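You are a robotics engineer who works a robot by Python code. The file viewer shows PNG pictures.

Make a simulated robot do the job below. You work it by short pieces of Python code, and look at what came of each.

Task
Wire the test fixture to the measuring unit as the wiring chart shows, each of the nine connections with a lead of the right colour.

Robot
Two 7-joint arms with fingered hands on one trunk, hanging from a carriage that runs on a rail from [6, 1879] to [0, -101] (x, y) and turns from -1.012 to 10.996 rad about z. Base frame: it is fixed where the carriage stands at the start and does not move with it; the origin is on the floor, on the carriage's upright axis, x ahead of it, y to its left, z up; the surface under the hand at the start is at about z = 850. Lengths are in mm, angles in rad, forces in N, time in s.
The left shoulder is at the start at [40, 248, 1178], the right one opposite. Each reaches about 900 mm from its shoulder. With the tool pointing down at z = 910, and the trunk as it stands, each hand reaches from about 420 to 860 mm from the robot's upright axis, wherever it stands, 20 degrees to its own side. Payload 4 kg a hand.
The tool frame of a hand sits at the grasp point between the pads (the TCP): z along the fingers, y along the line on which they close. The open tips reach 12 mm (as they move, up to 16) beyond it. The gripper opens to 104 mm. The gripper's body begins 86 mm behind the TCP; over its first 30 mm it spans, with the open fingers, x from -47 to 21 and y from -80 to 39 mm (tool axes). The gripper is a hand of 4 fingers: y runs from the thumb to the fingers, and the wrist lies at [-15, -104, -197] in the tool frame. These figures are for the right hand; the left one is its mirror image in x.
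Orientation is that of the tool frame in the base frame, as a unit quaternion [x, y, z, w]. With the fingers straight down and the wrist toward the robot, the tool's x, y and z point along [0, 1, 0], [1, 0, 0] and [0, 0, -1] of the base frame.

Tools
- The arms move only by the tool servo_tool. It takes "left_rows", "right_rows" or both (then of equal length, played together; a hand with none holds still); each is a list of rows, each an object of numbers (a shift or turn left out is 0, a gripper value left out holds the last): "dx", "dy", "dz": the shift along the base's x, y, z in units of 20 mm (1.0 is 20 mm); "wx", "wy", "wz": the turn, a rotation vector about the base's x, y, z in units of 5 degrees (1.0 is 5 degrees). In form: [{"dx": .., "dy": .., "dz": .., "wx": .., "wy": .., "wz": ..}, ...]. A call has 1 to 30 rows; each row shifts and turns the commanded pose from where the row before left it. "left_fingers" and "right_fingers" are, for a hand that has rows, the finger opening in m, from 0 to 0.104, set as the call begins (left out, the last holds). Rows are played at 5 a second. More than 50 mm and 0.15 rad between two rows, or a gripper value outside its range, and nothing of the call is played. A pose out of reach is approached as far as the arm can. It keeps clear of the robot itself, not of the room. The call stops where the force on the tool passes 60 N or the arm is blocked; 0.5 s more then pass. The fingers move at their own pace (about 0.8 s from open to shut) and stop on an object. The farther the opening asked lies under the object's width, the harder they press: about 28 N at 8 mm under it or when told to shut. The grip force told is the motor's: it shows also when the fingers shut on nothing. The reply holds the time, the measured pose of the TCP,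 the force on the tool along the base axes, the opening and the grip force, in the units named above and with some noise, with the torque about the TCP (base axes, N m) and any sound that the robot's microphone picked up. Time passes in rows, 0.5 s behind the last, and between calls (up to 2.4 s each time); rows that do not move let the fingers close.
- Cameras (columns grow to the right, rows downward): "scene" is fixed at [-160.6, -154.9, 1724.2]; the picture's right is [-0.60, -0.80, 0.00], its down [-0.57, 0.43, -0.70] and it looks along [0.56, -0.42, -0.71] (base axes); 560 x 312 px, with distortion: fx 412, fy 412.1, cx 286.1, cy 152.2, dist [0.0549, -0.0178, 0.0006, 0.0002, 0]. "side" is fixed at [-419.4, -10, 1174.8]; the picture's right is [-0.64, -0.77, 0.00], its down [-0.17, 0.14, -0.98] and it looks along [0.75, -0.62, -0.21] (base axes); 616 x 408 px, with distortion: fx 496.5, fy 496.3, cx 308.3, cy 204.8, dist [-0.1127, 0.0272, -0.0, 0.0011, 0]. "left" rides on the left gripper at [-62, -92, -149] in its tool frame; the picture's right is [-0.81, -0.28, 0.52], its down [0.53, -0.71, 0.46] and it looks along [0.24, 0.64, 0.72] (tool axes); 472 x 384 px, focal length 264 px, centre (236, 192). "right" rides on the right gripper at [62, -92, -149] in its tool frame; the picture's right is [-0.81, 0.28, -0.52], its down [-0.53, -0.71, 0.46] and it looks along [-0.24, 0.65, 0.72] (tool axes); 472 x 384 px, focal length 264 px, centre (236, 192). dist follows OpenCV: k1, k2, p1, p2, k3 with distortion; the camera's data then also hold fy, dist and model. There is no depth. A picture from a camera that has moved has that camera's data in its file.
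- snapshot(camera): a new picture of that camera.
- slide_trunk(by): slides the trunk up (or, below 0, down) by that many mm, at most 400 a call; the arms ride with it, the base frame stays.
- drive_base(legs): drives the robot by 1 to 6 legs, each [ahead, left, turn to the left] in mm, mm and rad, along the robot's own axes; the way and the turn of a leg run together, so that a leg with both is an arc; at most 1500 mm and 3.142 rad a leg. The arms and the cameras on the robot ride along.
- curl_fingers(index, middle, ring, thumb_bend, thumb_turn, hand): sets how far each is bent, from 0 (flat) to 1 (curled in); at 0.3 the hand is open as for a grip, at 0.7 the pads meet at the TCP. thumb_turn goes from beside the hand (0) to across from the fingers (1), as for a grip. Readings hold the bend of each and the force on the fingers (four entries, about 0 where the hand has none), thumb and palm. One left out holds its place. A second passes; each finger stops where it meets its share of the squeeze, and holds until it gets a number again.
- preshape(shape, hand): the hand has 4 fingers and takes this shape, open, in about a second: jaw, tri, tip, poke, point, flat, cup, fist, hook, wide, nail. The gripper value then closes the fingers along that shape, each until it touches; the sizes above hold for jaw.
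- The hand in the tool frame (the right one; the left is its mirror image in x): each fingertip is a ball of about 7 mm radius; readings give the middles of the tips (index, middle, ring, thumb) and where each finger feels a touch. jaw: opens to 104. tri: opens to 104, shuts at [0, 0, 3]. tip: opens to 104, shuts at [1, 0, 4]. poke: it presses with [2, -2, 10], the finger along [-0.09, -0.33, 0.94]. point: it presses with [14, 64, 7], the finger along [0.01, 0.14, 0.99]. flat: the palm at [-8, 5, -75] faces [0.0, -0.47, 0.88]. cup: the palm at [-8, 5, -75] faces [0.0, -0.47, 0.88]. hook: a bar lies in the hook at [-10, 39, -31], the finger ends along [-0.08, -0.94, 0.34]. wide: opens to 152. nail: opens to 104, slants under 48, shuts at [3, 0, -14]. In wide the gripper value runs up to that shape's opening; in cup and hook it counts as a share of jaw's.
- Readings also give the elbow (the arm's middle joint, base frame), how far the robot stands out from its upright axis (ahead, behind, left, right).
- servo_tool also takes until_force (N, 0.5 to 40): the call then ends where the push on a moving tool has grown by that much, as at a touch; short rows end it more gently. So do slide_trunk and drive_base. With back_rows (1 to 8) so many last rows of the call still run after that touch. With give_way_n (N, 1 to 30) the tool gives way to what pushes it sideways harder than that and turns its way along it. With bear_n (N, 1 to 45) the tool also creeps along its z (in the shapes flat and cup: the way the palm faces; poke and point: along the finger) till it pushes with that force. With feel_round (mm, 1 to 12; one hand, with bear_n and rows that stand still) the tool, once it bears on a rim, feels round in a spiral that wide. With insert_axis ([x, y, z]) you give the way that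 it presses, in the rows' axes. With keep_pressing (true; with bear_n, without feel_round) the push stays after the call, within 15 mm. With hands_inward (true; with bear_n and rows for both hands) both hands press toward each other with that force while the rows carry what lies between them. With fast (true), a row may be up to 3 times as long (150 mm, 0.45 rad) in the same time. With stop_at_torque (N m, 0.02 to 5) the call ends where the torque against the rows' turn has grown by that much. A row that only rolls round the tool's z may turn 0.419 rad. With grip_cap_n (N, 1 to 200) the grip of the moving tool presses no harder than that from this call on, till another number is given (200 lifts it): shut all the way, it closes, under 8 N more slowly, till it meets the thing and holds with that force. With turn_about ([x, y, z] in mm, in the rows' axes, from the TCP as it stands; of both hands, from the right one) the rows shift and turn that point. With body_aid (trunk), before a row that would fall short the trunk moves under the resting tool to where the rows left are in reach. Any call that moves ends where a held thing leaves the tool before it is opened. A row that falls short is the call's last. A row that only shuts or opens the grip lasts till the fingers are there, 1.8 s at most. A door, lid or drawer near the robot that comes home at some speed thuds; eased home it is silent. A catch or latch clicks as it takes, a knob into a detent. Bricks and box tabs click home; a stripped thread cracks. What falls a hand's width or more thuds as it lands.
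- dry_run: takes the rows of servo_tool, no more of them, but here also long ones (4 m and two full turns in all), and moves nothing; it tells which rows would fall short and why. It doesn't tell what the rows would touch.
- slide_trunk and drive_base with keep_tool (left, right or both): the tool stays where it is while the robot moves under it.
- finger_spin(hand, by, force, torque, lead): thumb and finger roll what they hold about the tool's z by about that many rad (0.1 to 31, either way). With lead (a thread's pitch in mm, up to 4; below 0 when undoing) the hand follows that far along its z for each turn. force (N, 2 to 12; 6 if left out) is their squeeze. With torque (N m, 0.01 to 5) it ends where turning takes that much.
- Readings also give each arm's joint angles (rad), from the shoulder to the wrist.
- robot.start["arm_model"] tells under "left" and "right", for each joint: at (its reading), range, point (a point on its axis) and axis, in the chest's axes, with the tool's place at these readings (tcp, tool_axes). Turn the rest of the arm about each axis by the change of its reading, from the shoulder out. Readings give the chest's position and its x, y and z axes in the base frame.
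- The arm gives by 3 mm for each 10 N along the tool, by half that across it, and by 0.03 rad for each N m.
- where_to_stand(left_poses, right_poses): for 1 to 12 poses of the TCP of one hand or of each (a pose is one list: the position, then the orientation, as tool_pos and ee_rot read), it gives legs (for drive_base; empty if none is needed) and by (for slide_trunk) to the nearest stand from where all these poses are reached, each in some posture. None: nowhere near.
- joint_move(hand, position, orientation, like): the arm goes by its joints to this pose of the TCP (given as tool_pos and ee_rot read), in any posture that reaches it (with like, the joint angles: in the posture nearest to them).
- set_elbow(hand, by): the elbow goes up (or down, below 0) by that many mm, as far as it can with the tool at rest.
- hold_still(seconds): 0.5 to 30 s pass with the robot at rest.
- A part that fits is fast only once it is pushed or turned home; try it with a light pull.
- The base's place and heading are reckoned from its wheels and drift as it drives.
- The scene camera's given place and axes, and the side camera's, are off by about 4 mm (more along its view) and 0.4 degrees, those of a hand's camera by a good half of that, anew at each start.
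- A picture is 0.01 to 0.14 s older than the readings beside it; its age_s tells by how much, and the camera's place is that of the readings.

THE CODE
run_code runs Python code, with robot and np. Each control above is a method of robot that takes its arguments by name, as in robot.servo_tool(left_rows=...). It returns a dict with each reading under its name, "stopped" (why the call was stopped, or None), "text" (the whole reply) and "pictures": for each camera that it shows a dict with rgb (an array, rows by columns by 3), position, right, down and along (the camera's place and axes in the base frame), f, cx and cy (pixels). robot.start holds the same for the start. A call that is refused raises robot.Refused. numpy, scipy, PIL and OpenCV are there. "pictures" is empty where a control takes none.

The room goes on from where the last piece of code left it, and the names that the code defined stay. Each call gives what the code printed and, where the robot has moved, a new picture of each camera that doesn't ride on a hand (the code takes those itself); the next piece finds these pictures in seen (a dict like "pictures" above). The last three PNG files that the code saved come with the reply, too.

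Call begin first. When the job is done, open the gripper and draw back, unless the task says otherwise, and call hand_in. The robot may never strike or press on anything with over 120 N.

Request:
begin()

```text
The code runs in /workdir/runs/start0.
clock: 0.0
left_tool_pos: [456.8, -45.6, 1160.6]
left_ee_rot: [0.707, 0.707, 0.0, 0.0]
left_wrist_force: [0.8, 0.5, -1.0]
left_ft_torque: [0.03, -0.01, 0.04]
left_opening: 103.8
left_finger_force: 0.1
left_shape: jaw
left_bend: [0.3, 0.3, 0.3, 0.3, 0.97]
left_finger forces: [0.1, 0.0, 0.1, 0.0, 0.0, 0.0]
left_fingertips: [[-6.2, 57.8, 2.5], [10.5, 60.0, 4.2], [28.6, 59.1, 0.0], [0.7, -59.7, 2.2]]
left_joint angles: [1.588, 0.192, -1.087, 1.85, 1.014, -2.011, 1.377]
left_elbow: [365.6, 285.2, 1198.9]
right_tool_pos: [421.7, -450.5, 1171.7]
right_ee_rot: [0.707, 0.707, 0.0, 0.0]
right_wrist_force: [-0.5, -0.4, 0.2]
right_ft_torque: [-0.01, -0.03, 0.03]
right_opening: 103.7
right_finger_force: 0.0
right_shape: jaw
right_bend: [0.3, 0.3, 0.3, 0.3, 0.97]
right_finger forces: [0.1, 0.0, 0.0, 0.0, 0.0, 0.1]
right_fingertips: [[5.9, 57.6, 2.7], [-10.6, 59.9, 3.9], [-27.7, 59.3, 0.1], [-0.2, -58.4, 2.1]]
right_joint angles: [0.093, 1.398, 0.592, 2.063, 1.456, -1.669, 0.393]
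right_elbow: [68.2, -571.5, 1142.0]
trunk travel left (down, up): [-300.0, 463.0]
robot x, y, heading: [-1.1, 1.6, 0.0]
stands out: [533.0, 94.0, 351.0, 641.0]
chest position: [-0.2, 2.0, 1178.0]
chest axes: [[1.0, 0.0, 0.0], [0.0, 1.0, 0.0], [0.0, 0.0, 1.0]]
at 0 s; pictures: scene, side
```

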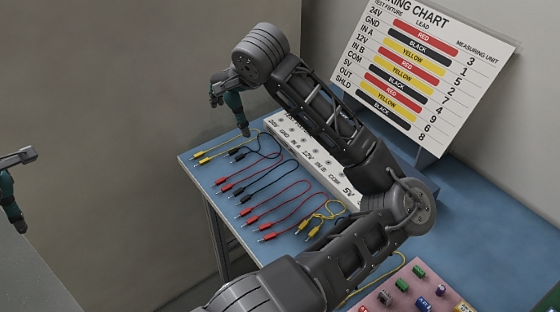

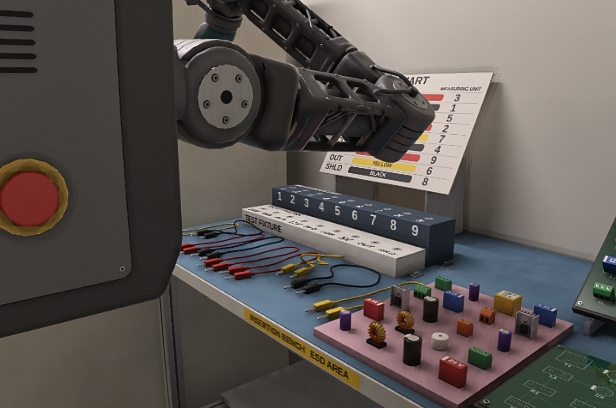

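```python
from PIL import Image
import cv2, json
print(robot.start.keys())
print(robot.start['arm_model'])
def save(p,name,s=2):
    im=Image.fromarray(p['rgb']); im=im.resize((im.width*s,im.height*s),Image.LANCZOS); im.save(name)
r=robot.snapshot(camera='right'); print({k:v for k,v in r['pictures']['right'].items() if k!='rgb'}); save(r['pictures']['right'],'r.png')
l=robot.snapshot(camera='left'); print({k:v for k,v in l['pictures']['left'].items() if k!='rgb'}); save(l['pictures']['left'],'l.png')
save(robot.start['pictures']['scene'],'s.png',3)
```

```text
dict_keys(['stopped', 'text', 'clock', 'left_tool_pos', 'left_ee_rot', 'left_wrist_force', 'left_ft_torque', 'left_opening', 'left_finger_force', 'left_shape', 'left_bend', 'left_finger forces', 'left_fingertips', 'left_joint angles', 'left_elbow', 'right_tool_pos', 'right_ee_rot', 'right_wrist_force', 'right_ft_torque', 'right_opening', 'right_finger_force', 'right_shape', 'right_bend', 'right_finger forces', 'right_fingertips', 'right_joint angles', 'right_elbow', 'trunk travel left (down, up)', 'robot x, y, heading', 'stands out', 'chest position', 'chest axes', 'pictures', 'arm_model'])
{'left': {'at': [1.58895, 0.19129, -1.08769, 1.84935, 1.01439, -2.0101, 1.37654], 'range': [[-1.15192, 2.96706], [-0.40143, 2.56563], [-2.56563, 2.56563], [0.03491, 2.51327], [-2.86234, 2.86234], [-2.00713, 2.00713], [-3.00197, 3.00197]], 'point': [[40.0, 176.5, 0.0], [40.0, 248.3, 0.0], [135.5, 266.8, 1.7], [363.4, 283.2, 20.2], [380.7, 181.6, 74.7], [353.0, -30.7, 181.0], [386.1, -30.7, 137.0]], 'axis': [[0.0, -1.0, 0.0], [-0.0181, 0.0, 0.9998], [-0.9816, -0.19, -0.0178], [0.1043, -0.4561, -0.8838], [0.1162, 0.8881, -0.4447], [-0.7836, -0.1931, -0.5905], [-0.6018, -0.0002, 0.7987]], 'slides': [False, False, False, False, False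, False, False], 'tcp': [457.4, -45.7, -16.3], 'tool_axes': [[-0.0002, 1.0, 0.0002], [1.0, 0.0002, -0.0001], [-0.0001, 0.0002, -1.0]]}, 'right': {'at': [0.09233, 1.39766, 0.59219, 2.06315, 1.45613, -1.66784, 0.39252], 'range': [[-1.15192, 2.96706], [-0.40143, 2.56563], [-2.56563, 2.56563], [0.03491, 2.51327], [-2.86234, 2.86234], [-2.00713, 2.00713], [-3.00197, 3.00197]], 'point': [[40.0, -176.5, 0.0], [40.0, -248.3, 0.0], [41.5, -344.2, -16.7], [69.0, -570.9, -36.4], [156.7, -556.1, 39.0], [318.3, -465.0, 189.8], [351.4, -465.0, 145.9]], 'axis': [[0.0, -1.0, 0.0], [-0.9957, 0.0, -0.0923], [0.0159, -0.9851, -0.1715], [-0.6312, -0.1429, 0.7623], [0.6758, 0.381, 0.631], [0.3059, -0.9238, 0.2301], [0.602, 0.0004, -0.7985]], 'slides': [False, False, False, False, False, False, False], 'tcp': [422.8, -450.0, -7.4], 'tool_axes': [[-0.0005, 1.0, 0.0002], [1.0, 0.0005, 0.0002], [0.0002, 0.0002, -1.0]]}}
{'position': array([ 331.7, -388.6, 1319.7]), 'right': array([ 0.2747, -0.8106,  0.5171]), 'down': array([-0.7135, -0.5323, -0.4555]), 'along': array([ 0.6446, -0.2438, -0.7247]), 'f': 263.5, 'cx': 236.0, 'cy': 192.0, 'age_s': 0.026}
{'position': array([ 364.9, -108.1, 1311.7]), 'right': array([-0.2755, -0.81  , -0.5176]), 'down': array([-0.7137,  0.5331, -0.4543]), 'along': array([ 0.644 ,  0.2443, -0.725 ]), 'f': 263.5, 'cx': 236.0, 'cy': 192.0, 'age_s': 0.03}
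at 0 s; pictures: r.png, l.png, s.png
```

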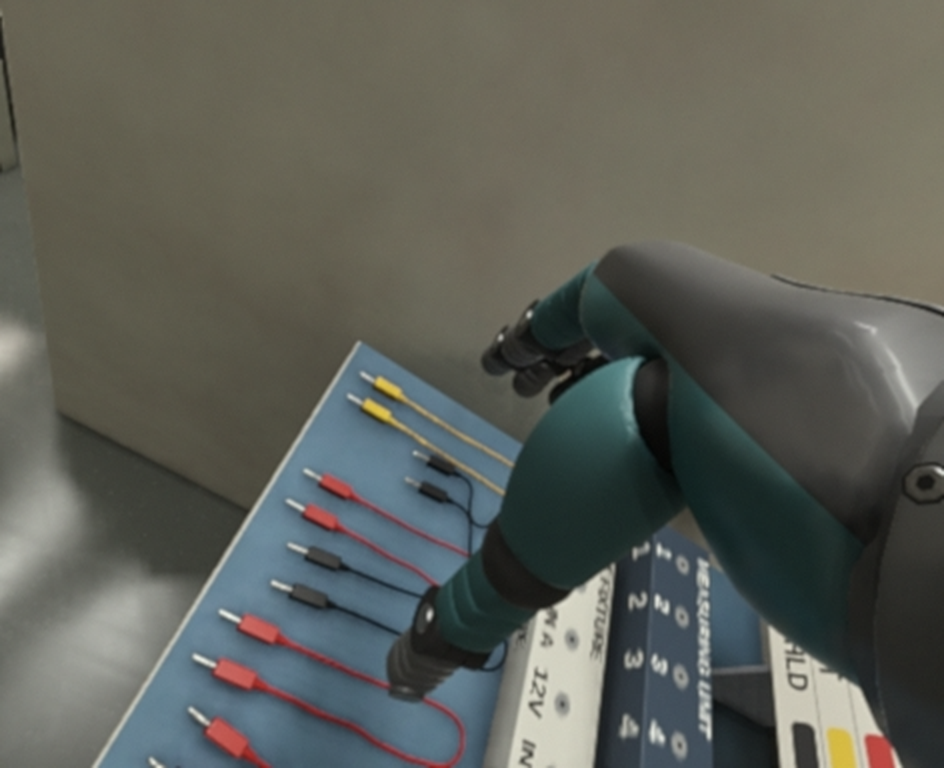

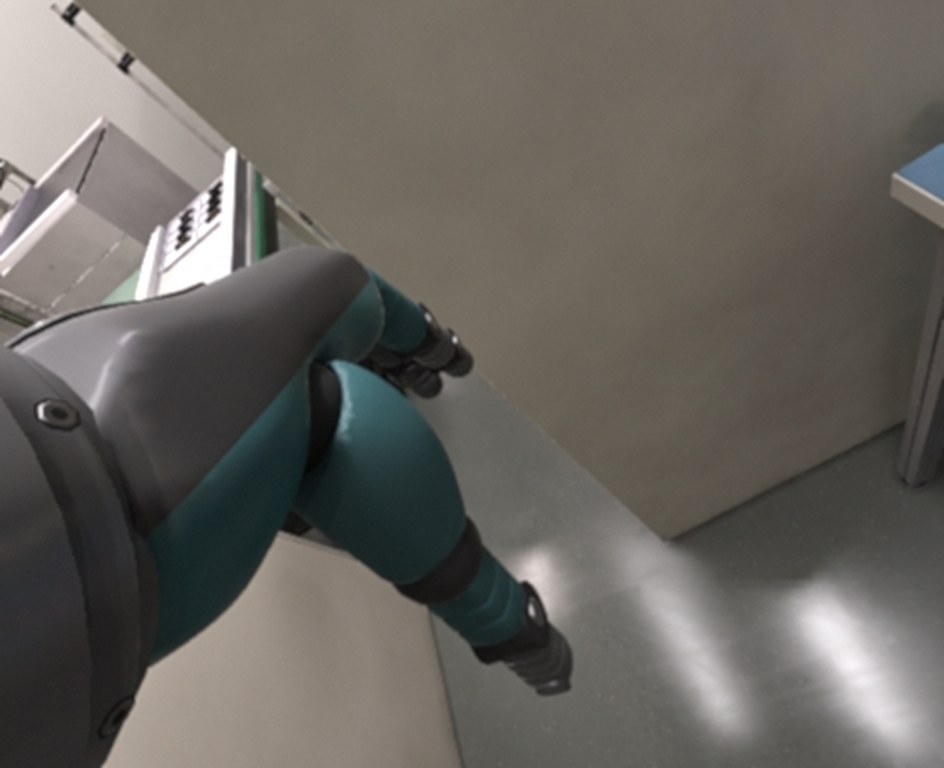

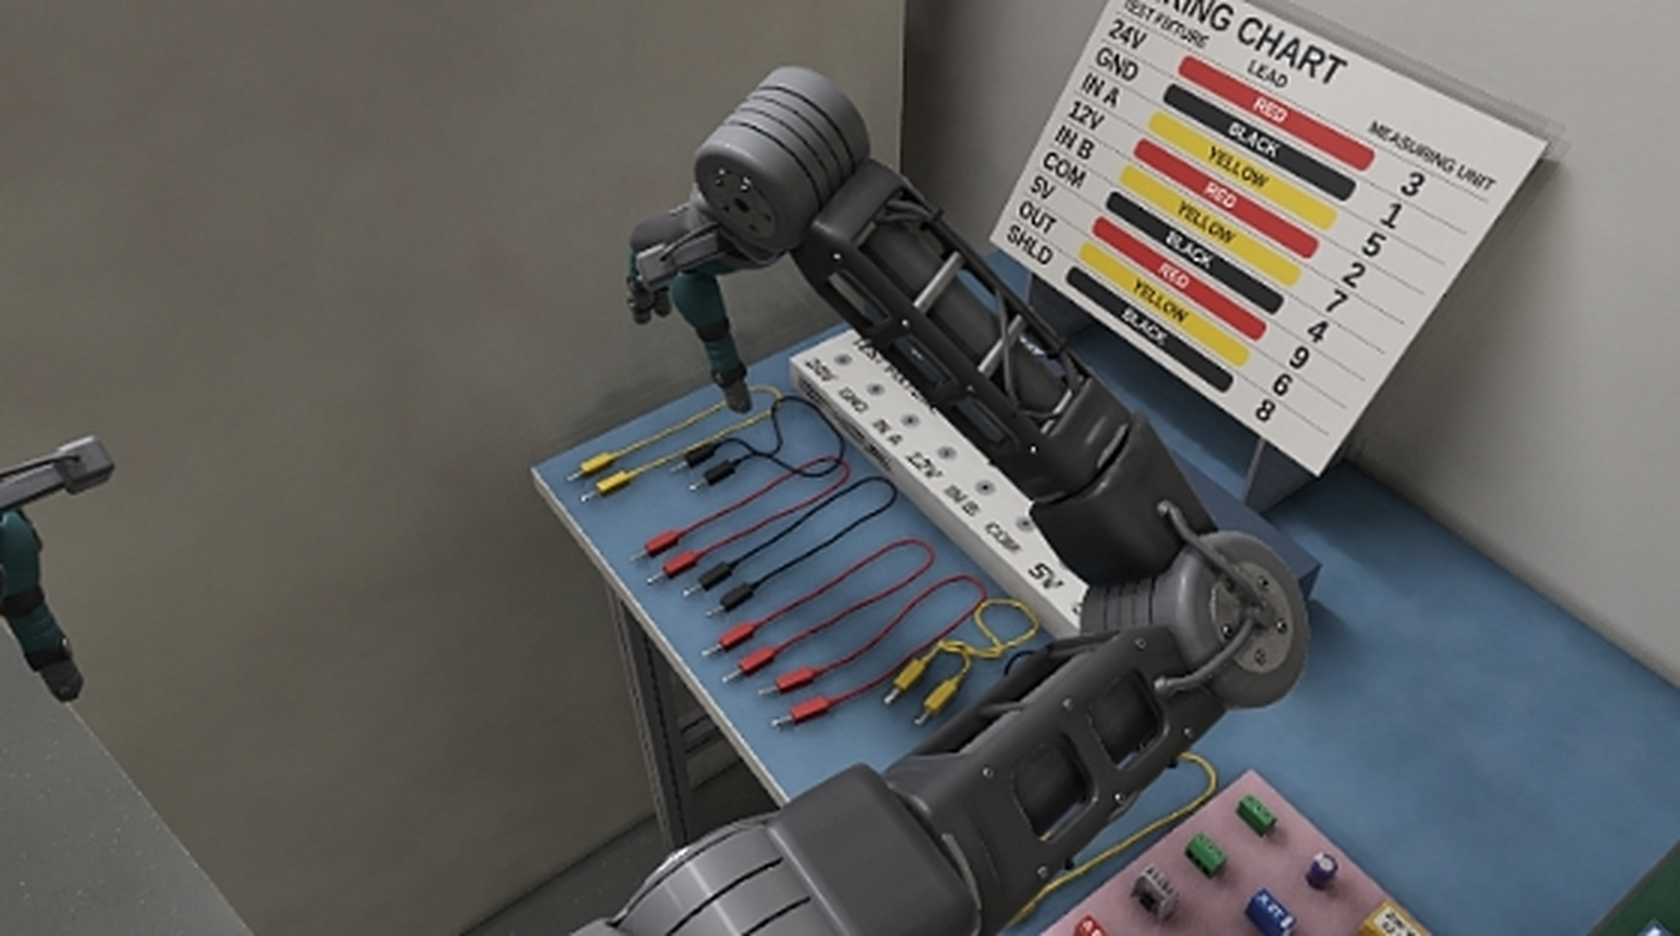

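```python
from scipy.spatial.transform import Rotation as Rot
np.set_printoptions(precision=1,suppress=True,linewidth=160)
print({k:v for k,v in robot.start['pictures']['scene'].items() if k!='rgb'})
def camK(p):
    K=np.array([[p['f'],0,p['cx']],[0,p.get('fy',p['f']),p['cy']],[0,0,1.]])
    d=np.array(p.get('dist',[0,0,0,0,0]),float)
    R=np.array([p['right'],p['down'],p['along']],float)
    return K,d,R,np.array(p['position'],float)
def ray(p,u,v):
    K,d,R,c=camK(p)
    xy=cv2.undistortPoints(np.array([[[u,v]]],float),K,d)[0,0]
    w=R.T@np.array([xy[0],xy[1],1.]); return c,w/np.linalg.norm(w)
def bp(p,u,v,z):
    c,w=ray(p,u,v); return c+w*(z-c[2])/w[2]
def proj(p,P):
    K,d,R,c=camK(p); P=np.atleast_2d(np.array(P,float))
    X=(P-c)@R.T
    uv,_=cv2.projectPoints(X,np.zeros(3),np.zeros(3),K,d); return uv[:,0,:]
def tri(obs):
    A=np.zeros((3,3));b=np.zeros(3); rs=[]
    for p,u,v in obs:
        c,w=ray(p,u,v); M=np.eye(3)-np.outer(w,w); A+=M;b+=M@c; rs.append((c,M))
    X=np.linalg.solve(A,b); return X,[float(np.linalg.norm(M@(X-c))) for c,M in rs]
S0=robot.start['pictures']['scene']; D0=robot.start['pictures']['side']; R0=r['pictures']['right']
print('corner',tri([(S0,532/3,468/3),(R0,359/2,342/2)]))
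for n,(a,b) in dict(y1=((596,464),(388,388)),y2=((611,484),(376,410)),r=((661,543),(336,486)),r3=((736,636),(258,629)),sINA=((909,420),(571,638)),s12=((946,453),(562,704))).items():
    print(n,tri([(S0,a[0]/3,a[1]/3),(R0,b[0]/2,b[1]/2)]))
for uv in [(532,468),(780,805),(1215,775),(1250,770),(1050,935),(1350,465),(1680,690),(810,710),(940,697),(930,545)]:
    print(uv,bp(S0,uv[0]/3,uv[1]/3,850))
save(D0,'d.png',3)
```

```text
{'position': array([-160.6, -154.9, 1724.2]), 'right': array([-0.6, -0.8,  0. ]), 'down': array([-0.6,  0.4, -0.7]), 'along': array([ 0.6, -0.4, -0.7]), 'f': 412.0, 'cx': 286.1, 'cy': 152.2, 'fy': 412.1, 'dist': array([ 0.1, -0. ,  0. ,  0. ,  0. ]), 'model': 'radial', 'age_s': 0.047}
corner (array([ 707.6, -404.6,  852.3]), [0.15232246905156788, 0.15232246905157346])
y1 (array([ 674.4, -456.8,  853.3]), [0.06111731797509214, 0.061117317974989156])
y2 (array([ 643.8, -456.6,  850.7]), [0.36766996635135357, 0.3676699663513543])
r (array([ 545.8, -455.7,  855.2]), [0.5296250813079084, 0.5296250813079423])
r3 (array([ 412.9, -452.9,  859.2]), [0.8352840033628337, 0.8352840033629008])
sINA (array([ 509.3, -717.3,  891.6]), [0.8881822712311447, 0.8881822712305619])
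s12 (array([ 452. , -716.8,  892.9]), [1.2446078910944895, 1.2446078910947198])
(532, 468) [ 710.1 -405.2  850. ]
(780, 805) [ 263.5 -395.8  850. ]
(1215, 775) [  80.9 -685.6  850. ]
(1250, 770) [  67.7 -711.1  850. ]
(1050, 935) [  64.5 -493.8  850. ]
(1350, 465) [  233.9 -1050.2   850. ]
(1680, 690) [  -89.2 -1051.7   850. ]
(810, 710) [ 319.6 -463.6  850. ]
(940, 697) [ 265.2 -557.6  850. ]
(930, 545) [ 398.9 -655.6  850. ]
at 0 s; pictures: d.png
```

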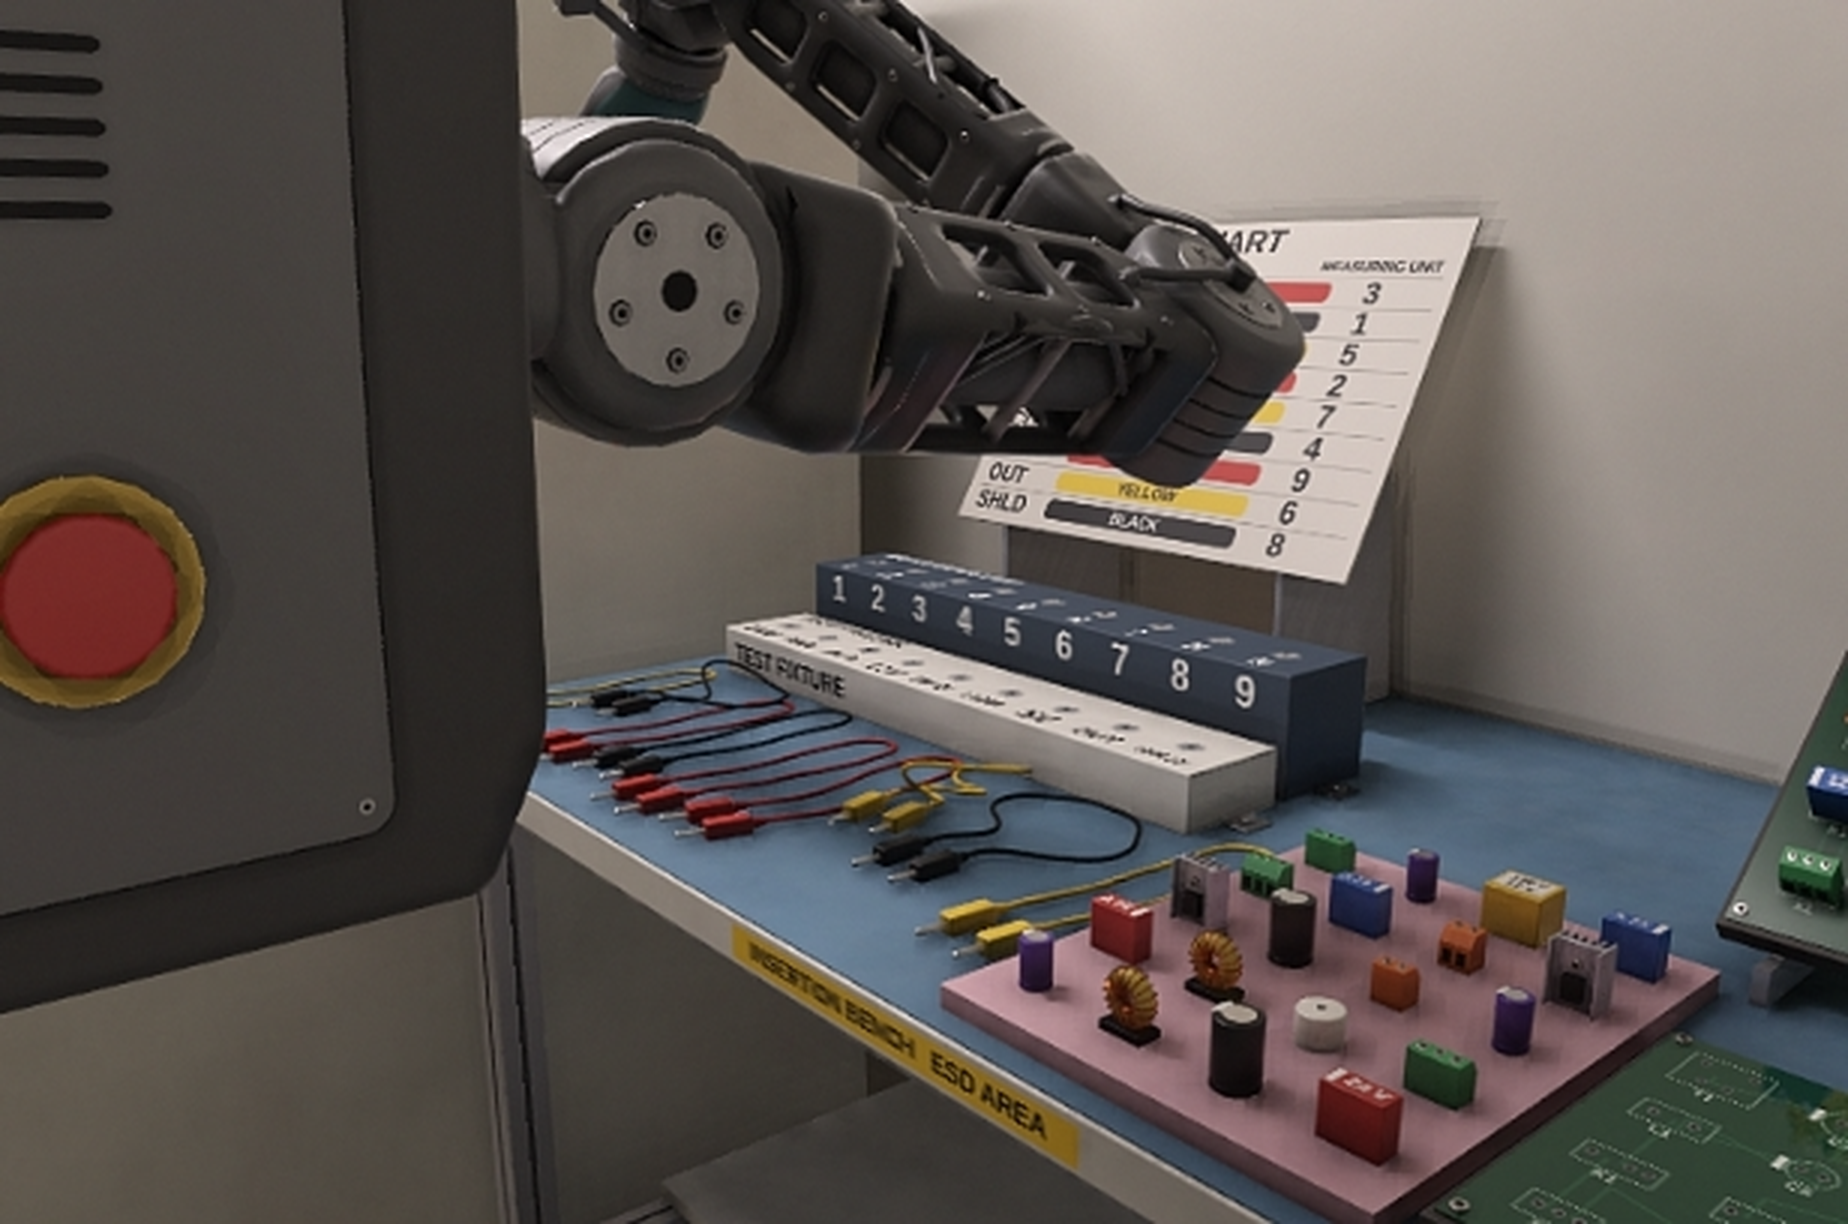

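```python
def show(r,h='right',keys=('tool_pos','ee_rot','wrist_force','ft_torque','opening','finger_force','bend','finger forces','fingertips','joint angles','elbow')):
    print('stopped:',r['stopped'],'clock',r['clock'])
    for k in keys: print(' ',k,np.round(np.array(r[h+'_'+k],float),3).tolist())
ims=[]
for sh in ['tip','tri','nail']:
    q=robot.preshape(shape=sh,hand='right'); print(sh,'open',q['right_fingertips'],q['right_bend'])
    for op in [0.04,0.012]:
        q=robot.servo_tool(right_rows=[{}]*4,right_fingers=op); print(sh,op,q['right_opening'],q['right_fingertips'],q['right_bend'])
    print(q['pictures'].keys())
    ims.append(robot.snapshot(camera='right')['pictures']['right']['rgb'])
print(q['text'])
Image.fromarray(np.hstack(ims)).save('a.png')
```

```text
tip open [[1.1, 58.0, 3.5], [-9.8, -3.1, -42.6], [-24.9, -7.4, -50.1], [-0.2, -58.4, 2.1]] [0.31, 0.9, 0.92, 0.3, 0.97]
tip 0.04 37.4 [[0.7, 27.1, 3.8], [-8.7, -2.5, -47.2], [-25.3, -7.6, -55.3], [-0.5, -27.8, 3.3]] [0.54, 0.93, 0.95, 0.56, 1.0]
tip 0.012 13.8 [[0.3, 12.9, 4.7], [-8.7, -2.5, -47.2], [-25.3, -7.6, -55.3], [-0.4, -14.5, 3.2]] [0.65, 0.93, 0.95, 0.65, 1.0]
dict_keys([])
tri open [[8.7, 58.2, 3.3], [-7.9, 53.2, 4.9], [-25.3, -7.6, -55.3], [0.0, -59.5, 2.0]] [0.3, 0.34, 0.95, 0.3, 0.98]
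tri 0.04 40.1 [[9.3, 27.4, 4.5], [-9.4, 27.5, 2.7], [-25.3, -7.6, -55.3], [0.4, -27.7, 3.0]] [0.55, 0.55, 0.95, 0.55, 1.0]
tri 0.012 12.7 [[8.7, 13.3, 3.9], [-9.2, 12.9, 3.2], [-25.3, -7.6, -55.3], [0.3, -13.3, 3.4]] [0.65, 0.66, 0.95, 0.65, 1.0]
dict_keys([])
nail open [[1.2, 59.2, 1.4], [-9.0, -3.9, -44.7], [-25.3, -7.6, -55.3], [0.2, -59.6, 2.5]] [0.3, 0.91, 0.95, 0.33, 0.98]
nail 0.04 40.7 [[0.6, 26.6, -14.0], [-8.3, -4.8, -46.6], [-25.3, -7.6, -55.3], [1.1, -27.9, -14.8]] [0.65, 0.93, 0.95, 0.43, 1.0]
nail 0.012 12.2 [[3.0, 13.0, -14.5], [-8.3, -4.8, -46.6], [-25.3, -7.6, -55.3], [2.1, -14.2, -14.5]] [0.74, 0.93, 0.95, 0.5, 1.0]
dict_keys([])
clock: 14.1
left_tool_pos: [456.8, -45.6, 1160.5]
left_ee_rot: [0.707, 0.707, 0.0, 0.0]
left_wrist_force: [-0.7, -0.3, -0.9]
left_mean force: [0.05, 0.03, -0.05]
left_ft_torque: [-0.03, 0.0, 0.01]
left_opening: 103.8
left_finger_force: 0.0
left_shape: jaw
left_bend: [0.3, 0.3, 0.3, 0.3, 0.97]
left_finger forces: [0.0, 0.1, 0.0, 0.1, 0.0, 0.1]
left_fingertips: [[-6.2, 57.8, 2.5], [10.5, 60.0, 4.2], [28.6, 59.1, 0.0], [0.7, -59.7, 2.2]]
left_joint angles: [1.588, 0.192, -1.087, 1.85, 1.014, -2.011, 1.377]
left_elbow: [365.6, 285.2, 1198.9]
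right_tool_pos: [421.7, -450.4, 1171.6]
right_ee_rot: [0.707, 0.707, 0.0, 0.0]
right_wrist_force: [0.4, -0.6, 0.6]
right_mean force: [0.07, 0.04, -0.07]
right_ft_torque: [-0.02, -0.04, 0.02]
right_opening: 12.2
right_finger_force: 0.1
right_shape: nail
right_bend: [0.74, 0.93, 0.95, 0.5, 1.0]
right_finger forces: [0.1, 0.1, 0.1, 0.1, 0.0, 0.0]
right_fingertips: [[3.0, 13.0, -14.5], [-8.3, -4.8, -46.6], [-25.3, -7.6, -55.3], [2.1, -14.2, -14.5]]
right_joint angles: [0.093, 1.398, 0.592, 2.063, 1.456, -1.669, 0.393]
right_elbow: [68.2, -571.5, 1142.0]
right joints allow a turn about the tool's z of: [2.793, -2.967]
trunk travel left (down, up): [-300.0, 463.0]
robot x, y, heading: [-1.1, 1.6, 0.0]
stands out: [533.0, 94.0, 351.0, 641.0]
chest position: [-0.2, 2.0, 1178.0]
chest axes: [[1.0, 0.0, 0.0], [0.0, 1.0, 0.0], [0.0, 0.0, 1.0]]
at 14 s; pictures: scene, side, a.png
```

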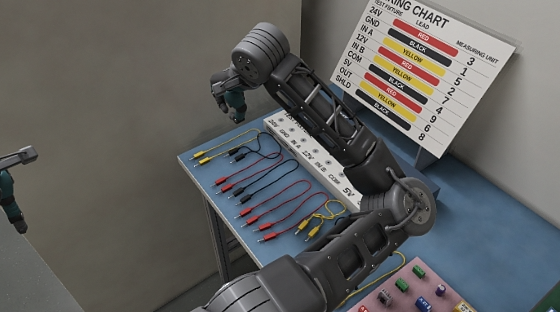

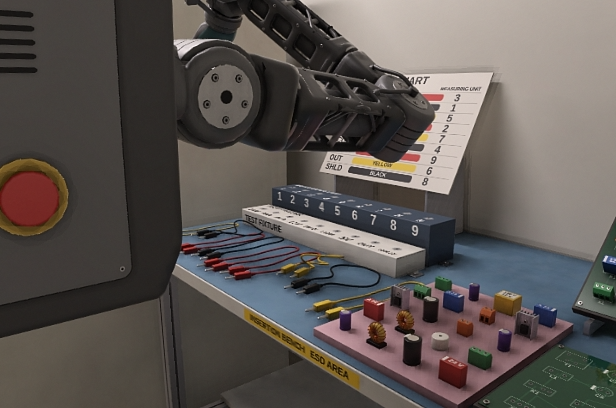

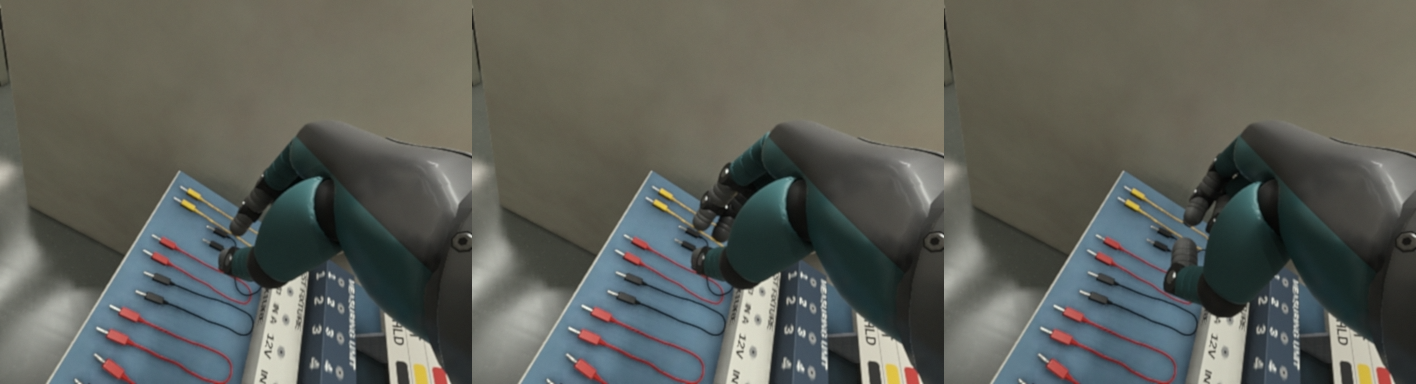

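```python
from scipy.optimize import least_squares
AM=robot.start['arm_model']
def fk(h,q,full=False):
    m=AM[h]; T=np.eye(4); pts=[]
    for i in range(7):
        a=np.array(m['axis'][i]);a/=np.linalg.norm(a);p=np.array(m['point'][i])
        pts.append(T[:3,:3]@p+T[:3,3])
        R=Rot.from_rotvec(a*(q[i]-m['at'][i])).as_matrix(); Ti=np.eye(4);Ti[:3,:3]=R;Ti[:3,3]=p-R@p; T=T@Ti
    P=T[:3,:3]@np.array(m['tcp'])+T[:3,3]; R=T[:3,:3]@np.array(m['tool_axes']).T
    return (P,R,pts) if full else (P,R)
def Rx(d): return Rot.from_euler('x',d,degrees=True).as_matrix()
def Ry(d): return Rot.from_euler('y',d,degrees=True).as_matrix()
def Rz(d): return Rot.from_euler('z',d,degrees=True).as_matrix()
RD=np.array([[0,1,0],[1,0,0],[0,0,-1.]]).T
def ik(h,P,R,chest=(0,0,1178),head=0,q0=None,n=8,seed=0):
    C=Rz(np.degrees(head)); Pc=C.T@(np.array(P,float)-np.array(chest)); Rc=C.T@R
    rg=np.array(AM[h]['range']); mid=rg.mean(1); half=(rg[:,1]-rg[:,0])/2
    rs=np.random.RandomState(seed); out=[]
    def f(q):
        p,r=fk(h,q); return np.r_[(p-Pc)/5,Rot.from_matrix(r@Rc.T).as_rotvec()*50,0.3*((q-mid)/half)**3]
    for k in range(n):
        x0=np.array(q0 if (q0 is not None and k==0) else (AM[h]['at'] if k==0 else mid+half*rs.uniform(-.8,.8,7)))
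        x0=np.clip(x0,rg[:,0]+.01,rg[:,1]-.01)
        s=least_squares(f,x0,bounds=(rg[:,0],rg[:,1]),max_nfev=60)
        p,r,pts=fk(h,s.x,True); e=np.linalg.norm(p-Pc)+200*np.linalg.norm(Rot.from_matrix(r@Rc.T).as_rotvec())
        out.append((e,float(np.min(np.minimum(s.x-rg[:,0],rg[:,1]-s.x))),s.x,C@pts[3]+chest))
    return out
last=q
def pose(h='right',r=None):
    r=r or last
    return np.array(r[h+'_tool_pos'],float),Rot.from_quat(r[h+'_ee_rot']).as_matrix()
def mkrows(P0,R0,P1,R1,step=30,astep=6,nmin=1):
    d=np.array(P1,float)-P0; w=Rot.from_matrix(R1@R0.T).as_rotvec()
    n=int(max(nmin,np.ceil(np.linalg.norm(d)/step),np.ceil(np.degrees(np.linalg.norm(w))/astep)))
    d=d/n/20; w=np.degrees(w)/n/5
    return [dict(dx=float(d[0]),dy=float(d[1]),dz=float(d[2]),wx=float(w[0]),wy=float(w[1]),wz=float(w[2])) for _ in range(n)]
np.set_printoptions(precision=2,suppress=True,linewidth=180)
print(fk('right',q['right_joint angles']))
for by in [0,-100]:
  print('base y',by)
  for name,P,R in [('pickL',(674,-456,858),Rx(45)@RD),('pickM',(400,-456,858),Rx(45)@RD),('pickR',(100,-456,858),Rx(45)@RD),
                 ('F1',(623,-717,910),Rx(-45)@RD),('F9',(167,-717,910),Rx(-45)@RD),('M1',(623,-800,955),Rx(-45)@RD),('M9',(167,-800,955),Rx(-45)@RD)]:
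    o=ik('right',P,R,chest=(0,by,1178),n=1)[0]; print(name,round(o[0],1),round(o[1],2),o[2],o[3].round())
```

```text
(array([ 422.63, -450.15,   -7.25]), array([[ 0.,  1., -0.],
       [ 1., -0., -0.],
       [-0., -0., -1.]]))
base y 0
pickL 0.0 0.52 [ 0.88  0.64 -0.16  0.56  1.48 -1.24 -0.38] [ 263. -438. 1035.]
pickM 0.0 0.7 [-0.38  0.68  0.63  1.76  1.65 -1.3  -0.11] [ -26. -467.  945.]
pickR 0.0 0.28 [-0.87  0.11  1.24  2.04  1.83 -1.73 -0.5 ] [-198. -312.  964.]
F1 0.0 1.08 [ 0.6   0.93 -0.27  1.16  0.32 -0.92 -0.28] [ 177. -504. 1029.]
F9 0.0 0.31 [-0.41  0.12  1.37  2.21  0.77 -1.23 -1.27] [ -81. -318.  884.]
M1 0.0 0.8 [ 0.83  0.89 -0.18  0.84  0.39 -0.84 -0.64] [ 215. -497. 1061.]
M9 0.0 0.56 [-0.37  0.4   1.44  1.95  0.82 -1.3  -1.3 ] [ -59. -404.  909.]
base y -100
pickL 0.0 0.93 [ 0.65  0.64 -0.25  1.03  1.48 -1.08 -0.06] [ 223. -537.  986.]
pickM 0.0 0.49 [-0.42  0.56  0.53  2.03  1.47 -1.21  0.07] [ -44. -534.  924.]
pickR 0.0 0.18 [-0.96 -0.15  1.13  2.33  1.76 -1.65 -0.5 ] [-219. -326.  982.]
F1 0.0 0.89 [ 0.56  0.96 -0.42  1.45  0.24 -1.12 -0.01] [ 168. -607. 1026.]
F9 0.5 0.0 [-0.6  -0.11  1.24  2.51  0.7  -1.13 -1.11] [-135. -342.  903.]
M1 0.0 0.99 [ 0.67  1.03 -0.4   1.27  0.4  -1.01 -0.21] [ 173. -620. 1057.]
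M9 0.0 0.21 [-0.44  0.17  1.41  2.31  0.79 -1.33 -1.17] [ -88. -435.  891.]
at 14 s; pictures: none, as the robot has not moved
```

```python
LOG=[]
def upd(r):
    global last
    last=r; LOG.append({k:v for k,v in r.items() if k!='pictures'}); return r
def brief(r=None,h='right'):
    r=r or last
    P,R=pose(h,r)
    print(h,'P',P,'z-axis',R[:,2],'F',r.get(h+'_mean force',r[h+'_wrist_force']),'op',r[h+'_opening'],'gf',r[h+'_finger_force'],'elb',r[h+'_elbow'],'q',np.array(r[h+'_joint angles']),'stop',r['stopped'])
def go(P,R=None,h='right',step=30,astep=6,fingers=None,nmin=1,tail=0,**kw):
    P0,R0=pose(h); R=R0 if R is None else R
    rows=mkrows(P0,R0,P,R,step,astep,nmin)+[{}]*tail
    while rows:
        a={h+'_rows':rows[:30]}; rows=rows[30:]
        if fingers is not None: a[h+'_fingers']=fingers
        r=upd(robot.servo_tool(**a,**kw))
        if r['stopped']: print('STOPPED',r['stopped']); break
    return r
PICS=[]
def snap(c='right'):
    r=robot.snapshot(camera=c); p=r['pictures'][c]
    if c in('left','right'):
        rr=r if (c+'_tool_pos') in r else last
        p['P'],p['R']=pose(c,rr); p['tips']=np.array(rr[c+'_fingertips'])
    p['cam']=c; PICS.append(p); p['id']=len(PICS)-1; return p
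upd(robot.preshape(shape='tip',hand='right'))
P0,R0=pose()
print(robot.dry_run(right_rows=mkrows(P0,R0,(450,-560,1030),RD))['text'])
go((450,-560,1030),RD,fingers=0.03,tail=2); brief()
rr=robot.snapshot(camera='right'); print(rr.keys())
p=snap(); save(p,'a.png')
```

```text
every row is in reach
right fingertips at the last pose, as now bent (base frame): [[509.0, -560.0, 1027.0], [447.0, -569.0, 1076.0], [444.0, -585.0, 1084.0], [392.0, -560.0, 1027.0]]
right P [ 451.9 -561.8 1028.2] z-axis [ 0.  0. -1.] F [0.36, -0.65, -0.16] op 30.7 gf 0.0 elb [52.0, -543.2, 1031.9] q [-0.08  1.06  0.64  1.87  1.17 -1.54 -0.02] stop None
dict_keys(['stopped', 'text', 'taken', 'pictures'])
at 18 s; pictures: scene, side, a.png
```

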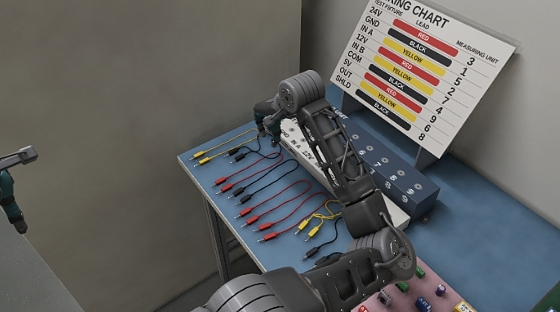

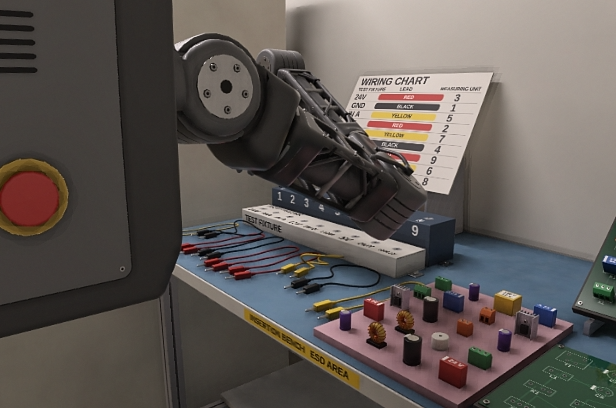

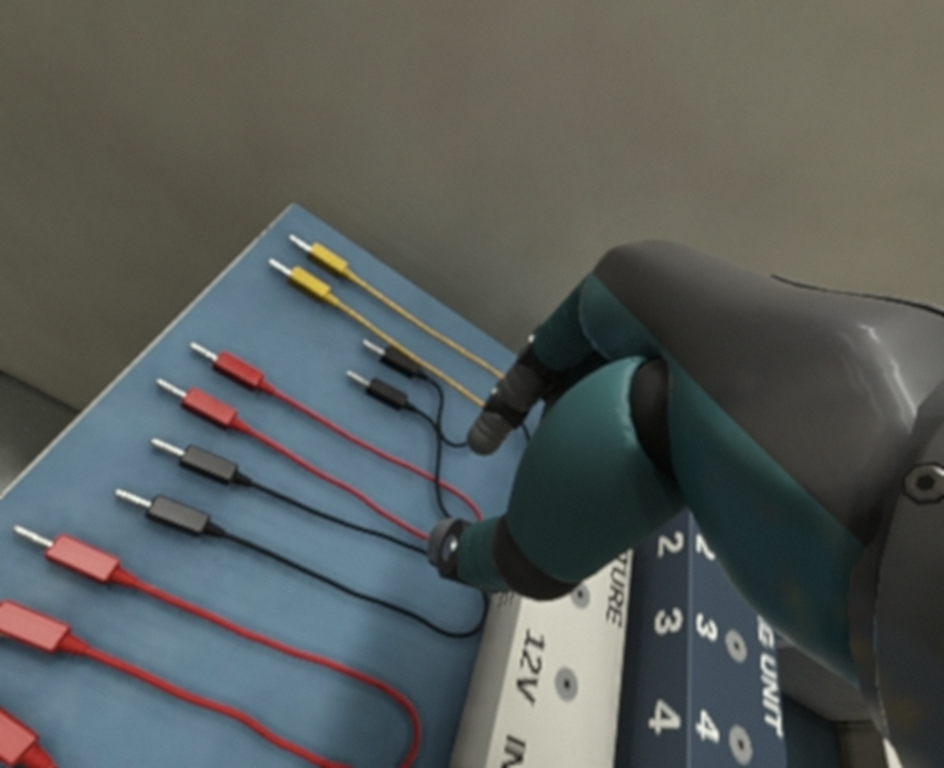

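```python
SV=[p]
upd(robot.slide_trunk(by=70)); brief()
for P in [(480,-720,1060),(380,-720,1060),(280,-720,1060),(200,-700,1060)]:
    go(P,RD,tail=2); brief(); SV.append(snap())
    if last['right_elbow'][2]<1000: break
def grid(ps,name,cols=2,s=1.5):
    ims=[cv2.resize(p['rgb'] if isinstance(p,dict) else p,None,fx=s,fy=s,interpolation=cv2.INTER_CUBIC) for p in ps]
    H=max(i.shape[0] for i in ims);W=max(i.shape[1] for i in ims)
    rows=(len(ims)+cols-1)//cols; G=np.zeros((rows*H,cols*W,3),np.uint8)
    for k,i in enumerate(ims): G[(k//cols)*H:(k//cols)*H+i.shape[0],(k%cols)*W:(k%cols)*W+i.shape[1]]=i
    Image.fromarray(G).save(name)
grid(SV[1:],'a.png')
```

```text
right P [ 450.5 -560.1 1096.2] z-axis [ 0.  0. -1.] F [0.5, 0.0, 0.5] op 30.9 gf 0.1 elb [50.6, -540.0, 1106.7] q [-0.1   1.06  0.64  1.87  1.18 -1.53 -0.02] stop None
right P [ 481.2 -720.4 1061.8] z-axis [ 0.  0. -1.] F [-0.01, -0.29, 0.22] op 30.9 gf 0.0 elb [90.0, -556.9, 1155.2] q [ 0.21  1.23  0.31  1.2   1.32 -1.33 -0.46] stop None
right P [ 379.7 -719.5 1060.2] z-axis [ 0.  0. -1.] F [-0.48, -0.04, 0.17] op 30.9 gf 0.0 elb [31.4, -538.6, 1095.6] q [-0.18  1.02  0.92  1.48  1.21 -1.55 -0.52] stop None
right P [ 277.9 -720.4 1061.5] z-axis [ 0.  0. -1.] F [-0.84, 0.0, -0.28] op 30.9 gf 0.1 elb [-15.7, -513.7, 1062.7] q [-0.33  0.84  1.24  1.65  1.2  -1.73 -0.62] stop None
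right P [ 199.9 -700.2 1059.1] z-axis [ 0.  0. -1.] F [-0.35, 0.67, -0.2] op 30.9 gf 0.1 elb [-75.7, -482.5, 1052.4] q [-0.55  0.71  1.46  1.79  1.32 -1.76 -0.65] stop None
at 25 s; pictures: scene, side, a.png
```

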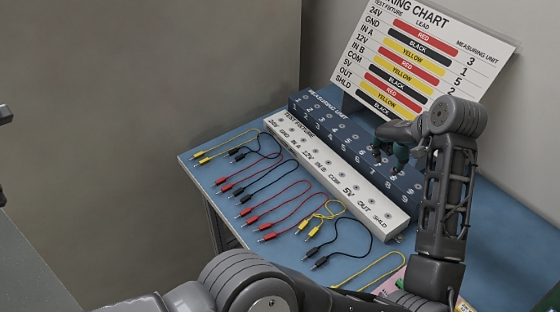

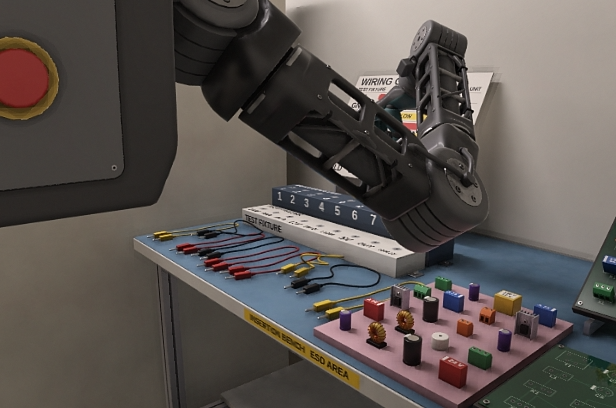

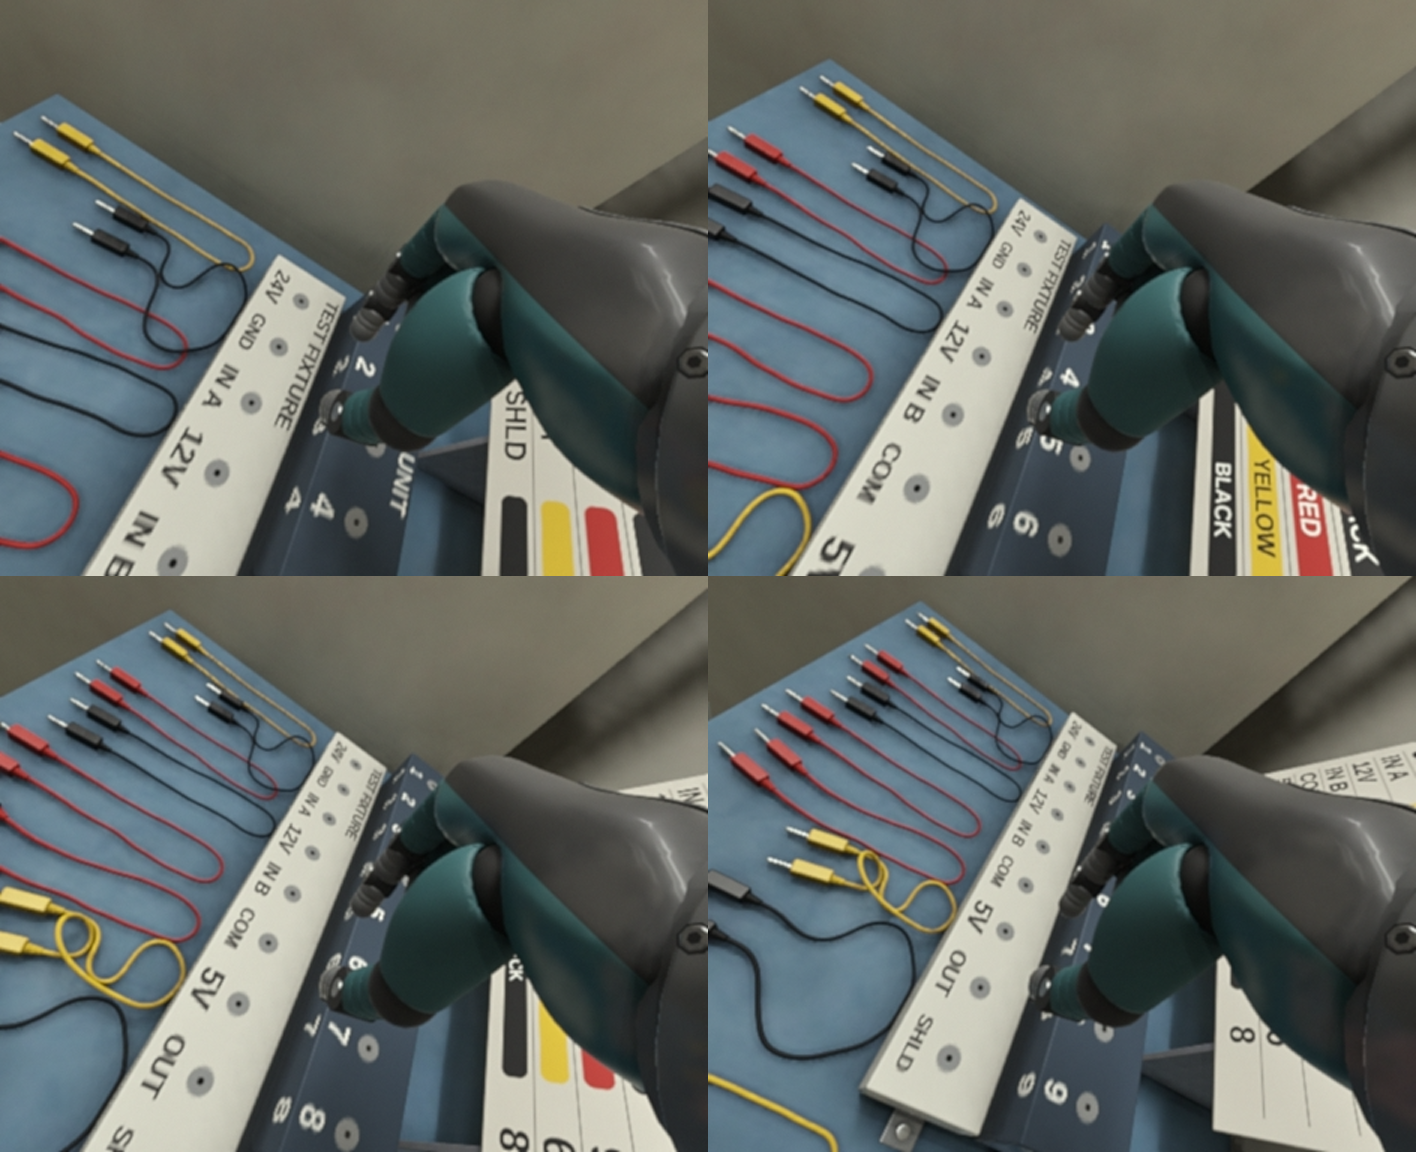

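```python
S1=seen['scene']; D1=seen['side']
def ortho(p,z,xr,yr,s=2.0,gridmm=50):
    # view from above: picture right = -x, picture down = +y  (as seen from the bench front)
    xs=np.arange(xr[1],xr[0],-1/s); ys=np.arange(yr[0],yr[1],1/s)
    X,Y=np.meshgrid(xs,ys); P=np.stack([X.ravel(),Y.ravel(),np.full(X.size,z)],1)
    K,d,R,c=camK(p); C=(P-c)@R.T; bad=C[:,2]<1
    x=C[:,0]/C[:,2];y=C[:,1]/C[:,2];r2=x*x+y*y; k=1+d[0]*r2+d[1]*r2*r2
    u=K[0,0]*(x*k+2*d[2]*x*y+d[3]*(r2+2*x*x))+K[0,2]; v=K[1,1]*(y*k+d[2]*(r2+2*y*y)+2*d[3]*x*y)+K[1,2]
    u[bad|(r2>4)]=-10
    im=cv2.remap(p['rgb'],u.reshape(X.shape).astype(np.float32),v.reshape(X.shape).astype(np.float32),cv2.INTER_CUBIC)
    if gridmm:
        for gx in np.arange(np.ceil(xr[0]/gridmm)*gridmm,xr[1],gridmm):
            i=int((xr[1]-gx)*s); cv2.line(im,(i,0),(i,8),(255,255,0),1); cv2.putText(im,str(int(gx)),(i-12,20),0,0.4,(255,255,0),1)
            for gy in np.arange(np.ceil(yr[0]/gridmm)*gridmm,yr[1],gridmm):
                j=int((gy-yr[0])*s); cv2.circle(im,(i,j),1,(0,255,0),-1)
        for gy in np.arange(np.ceil(yr[0]/gridmm)*gridmm,yr[1],gridmm):
            j=int((gy-yr[0])*s); cv2.putText(im,str(int(gy)),(2,j+4),0,0.4,(255,255,0),1)
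    return im
Image.fromarray(ortho(S1,856,(0,750),(-900,-380),2)).save('a.png')
# rough sockets
o={'F':{0:[(1,301,301),(2,1040-708,236),(3,355,765-576)],3:[(1,216,473),(2,981-708,356),(3,312,853-576),(4,1058-708,815-576)],
 7:[(3,200,1081-576),(4,980-708,987-576)]},'M':{3:[(1,356,522),(0,741*.75,745*.75)],}}
for k,v in o.items():
    for i,ob in v.items(): print(k,i,tri([(SV[a],u/1.5,vv/1.5) for a,u,vv in ob]))
save(S1,'b.png',3)
```

```text
F 0 (array([ 623.07, -717.84,  887.91]), [0.9378638088860463, 0.25435780504130245, 1.1785338798061087])
F 3 (array([ 450.94, -717.69,  891.75]), [0.3077325430003903, 0.32550956653399554, 1.0129302566215068, 1.0184124224963136])
F 7 (array([ 226.07, -716.53,  895.95]), [0.020322417331873146, 0.02032241733172856])
M 3 (array([ 452.19, -812.68,  937.77]), [0.7151585427457863, 0.7151585427458554])
at 25 s; pictures: a.png, b.png
```

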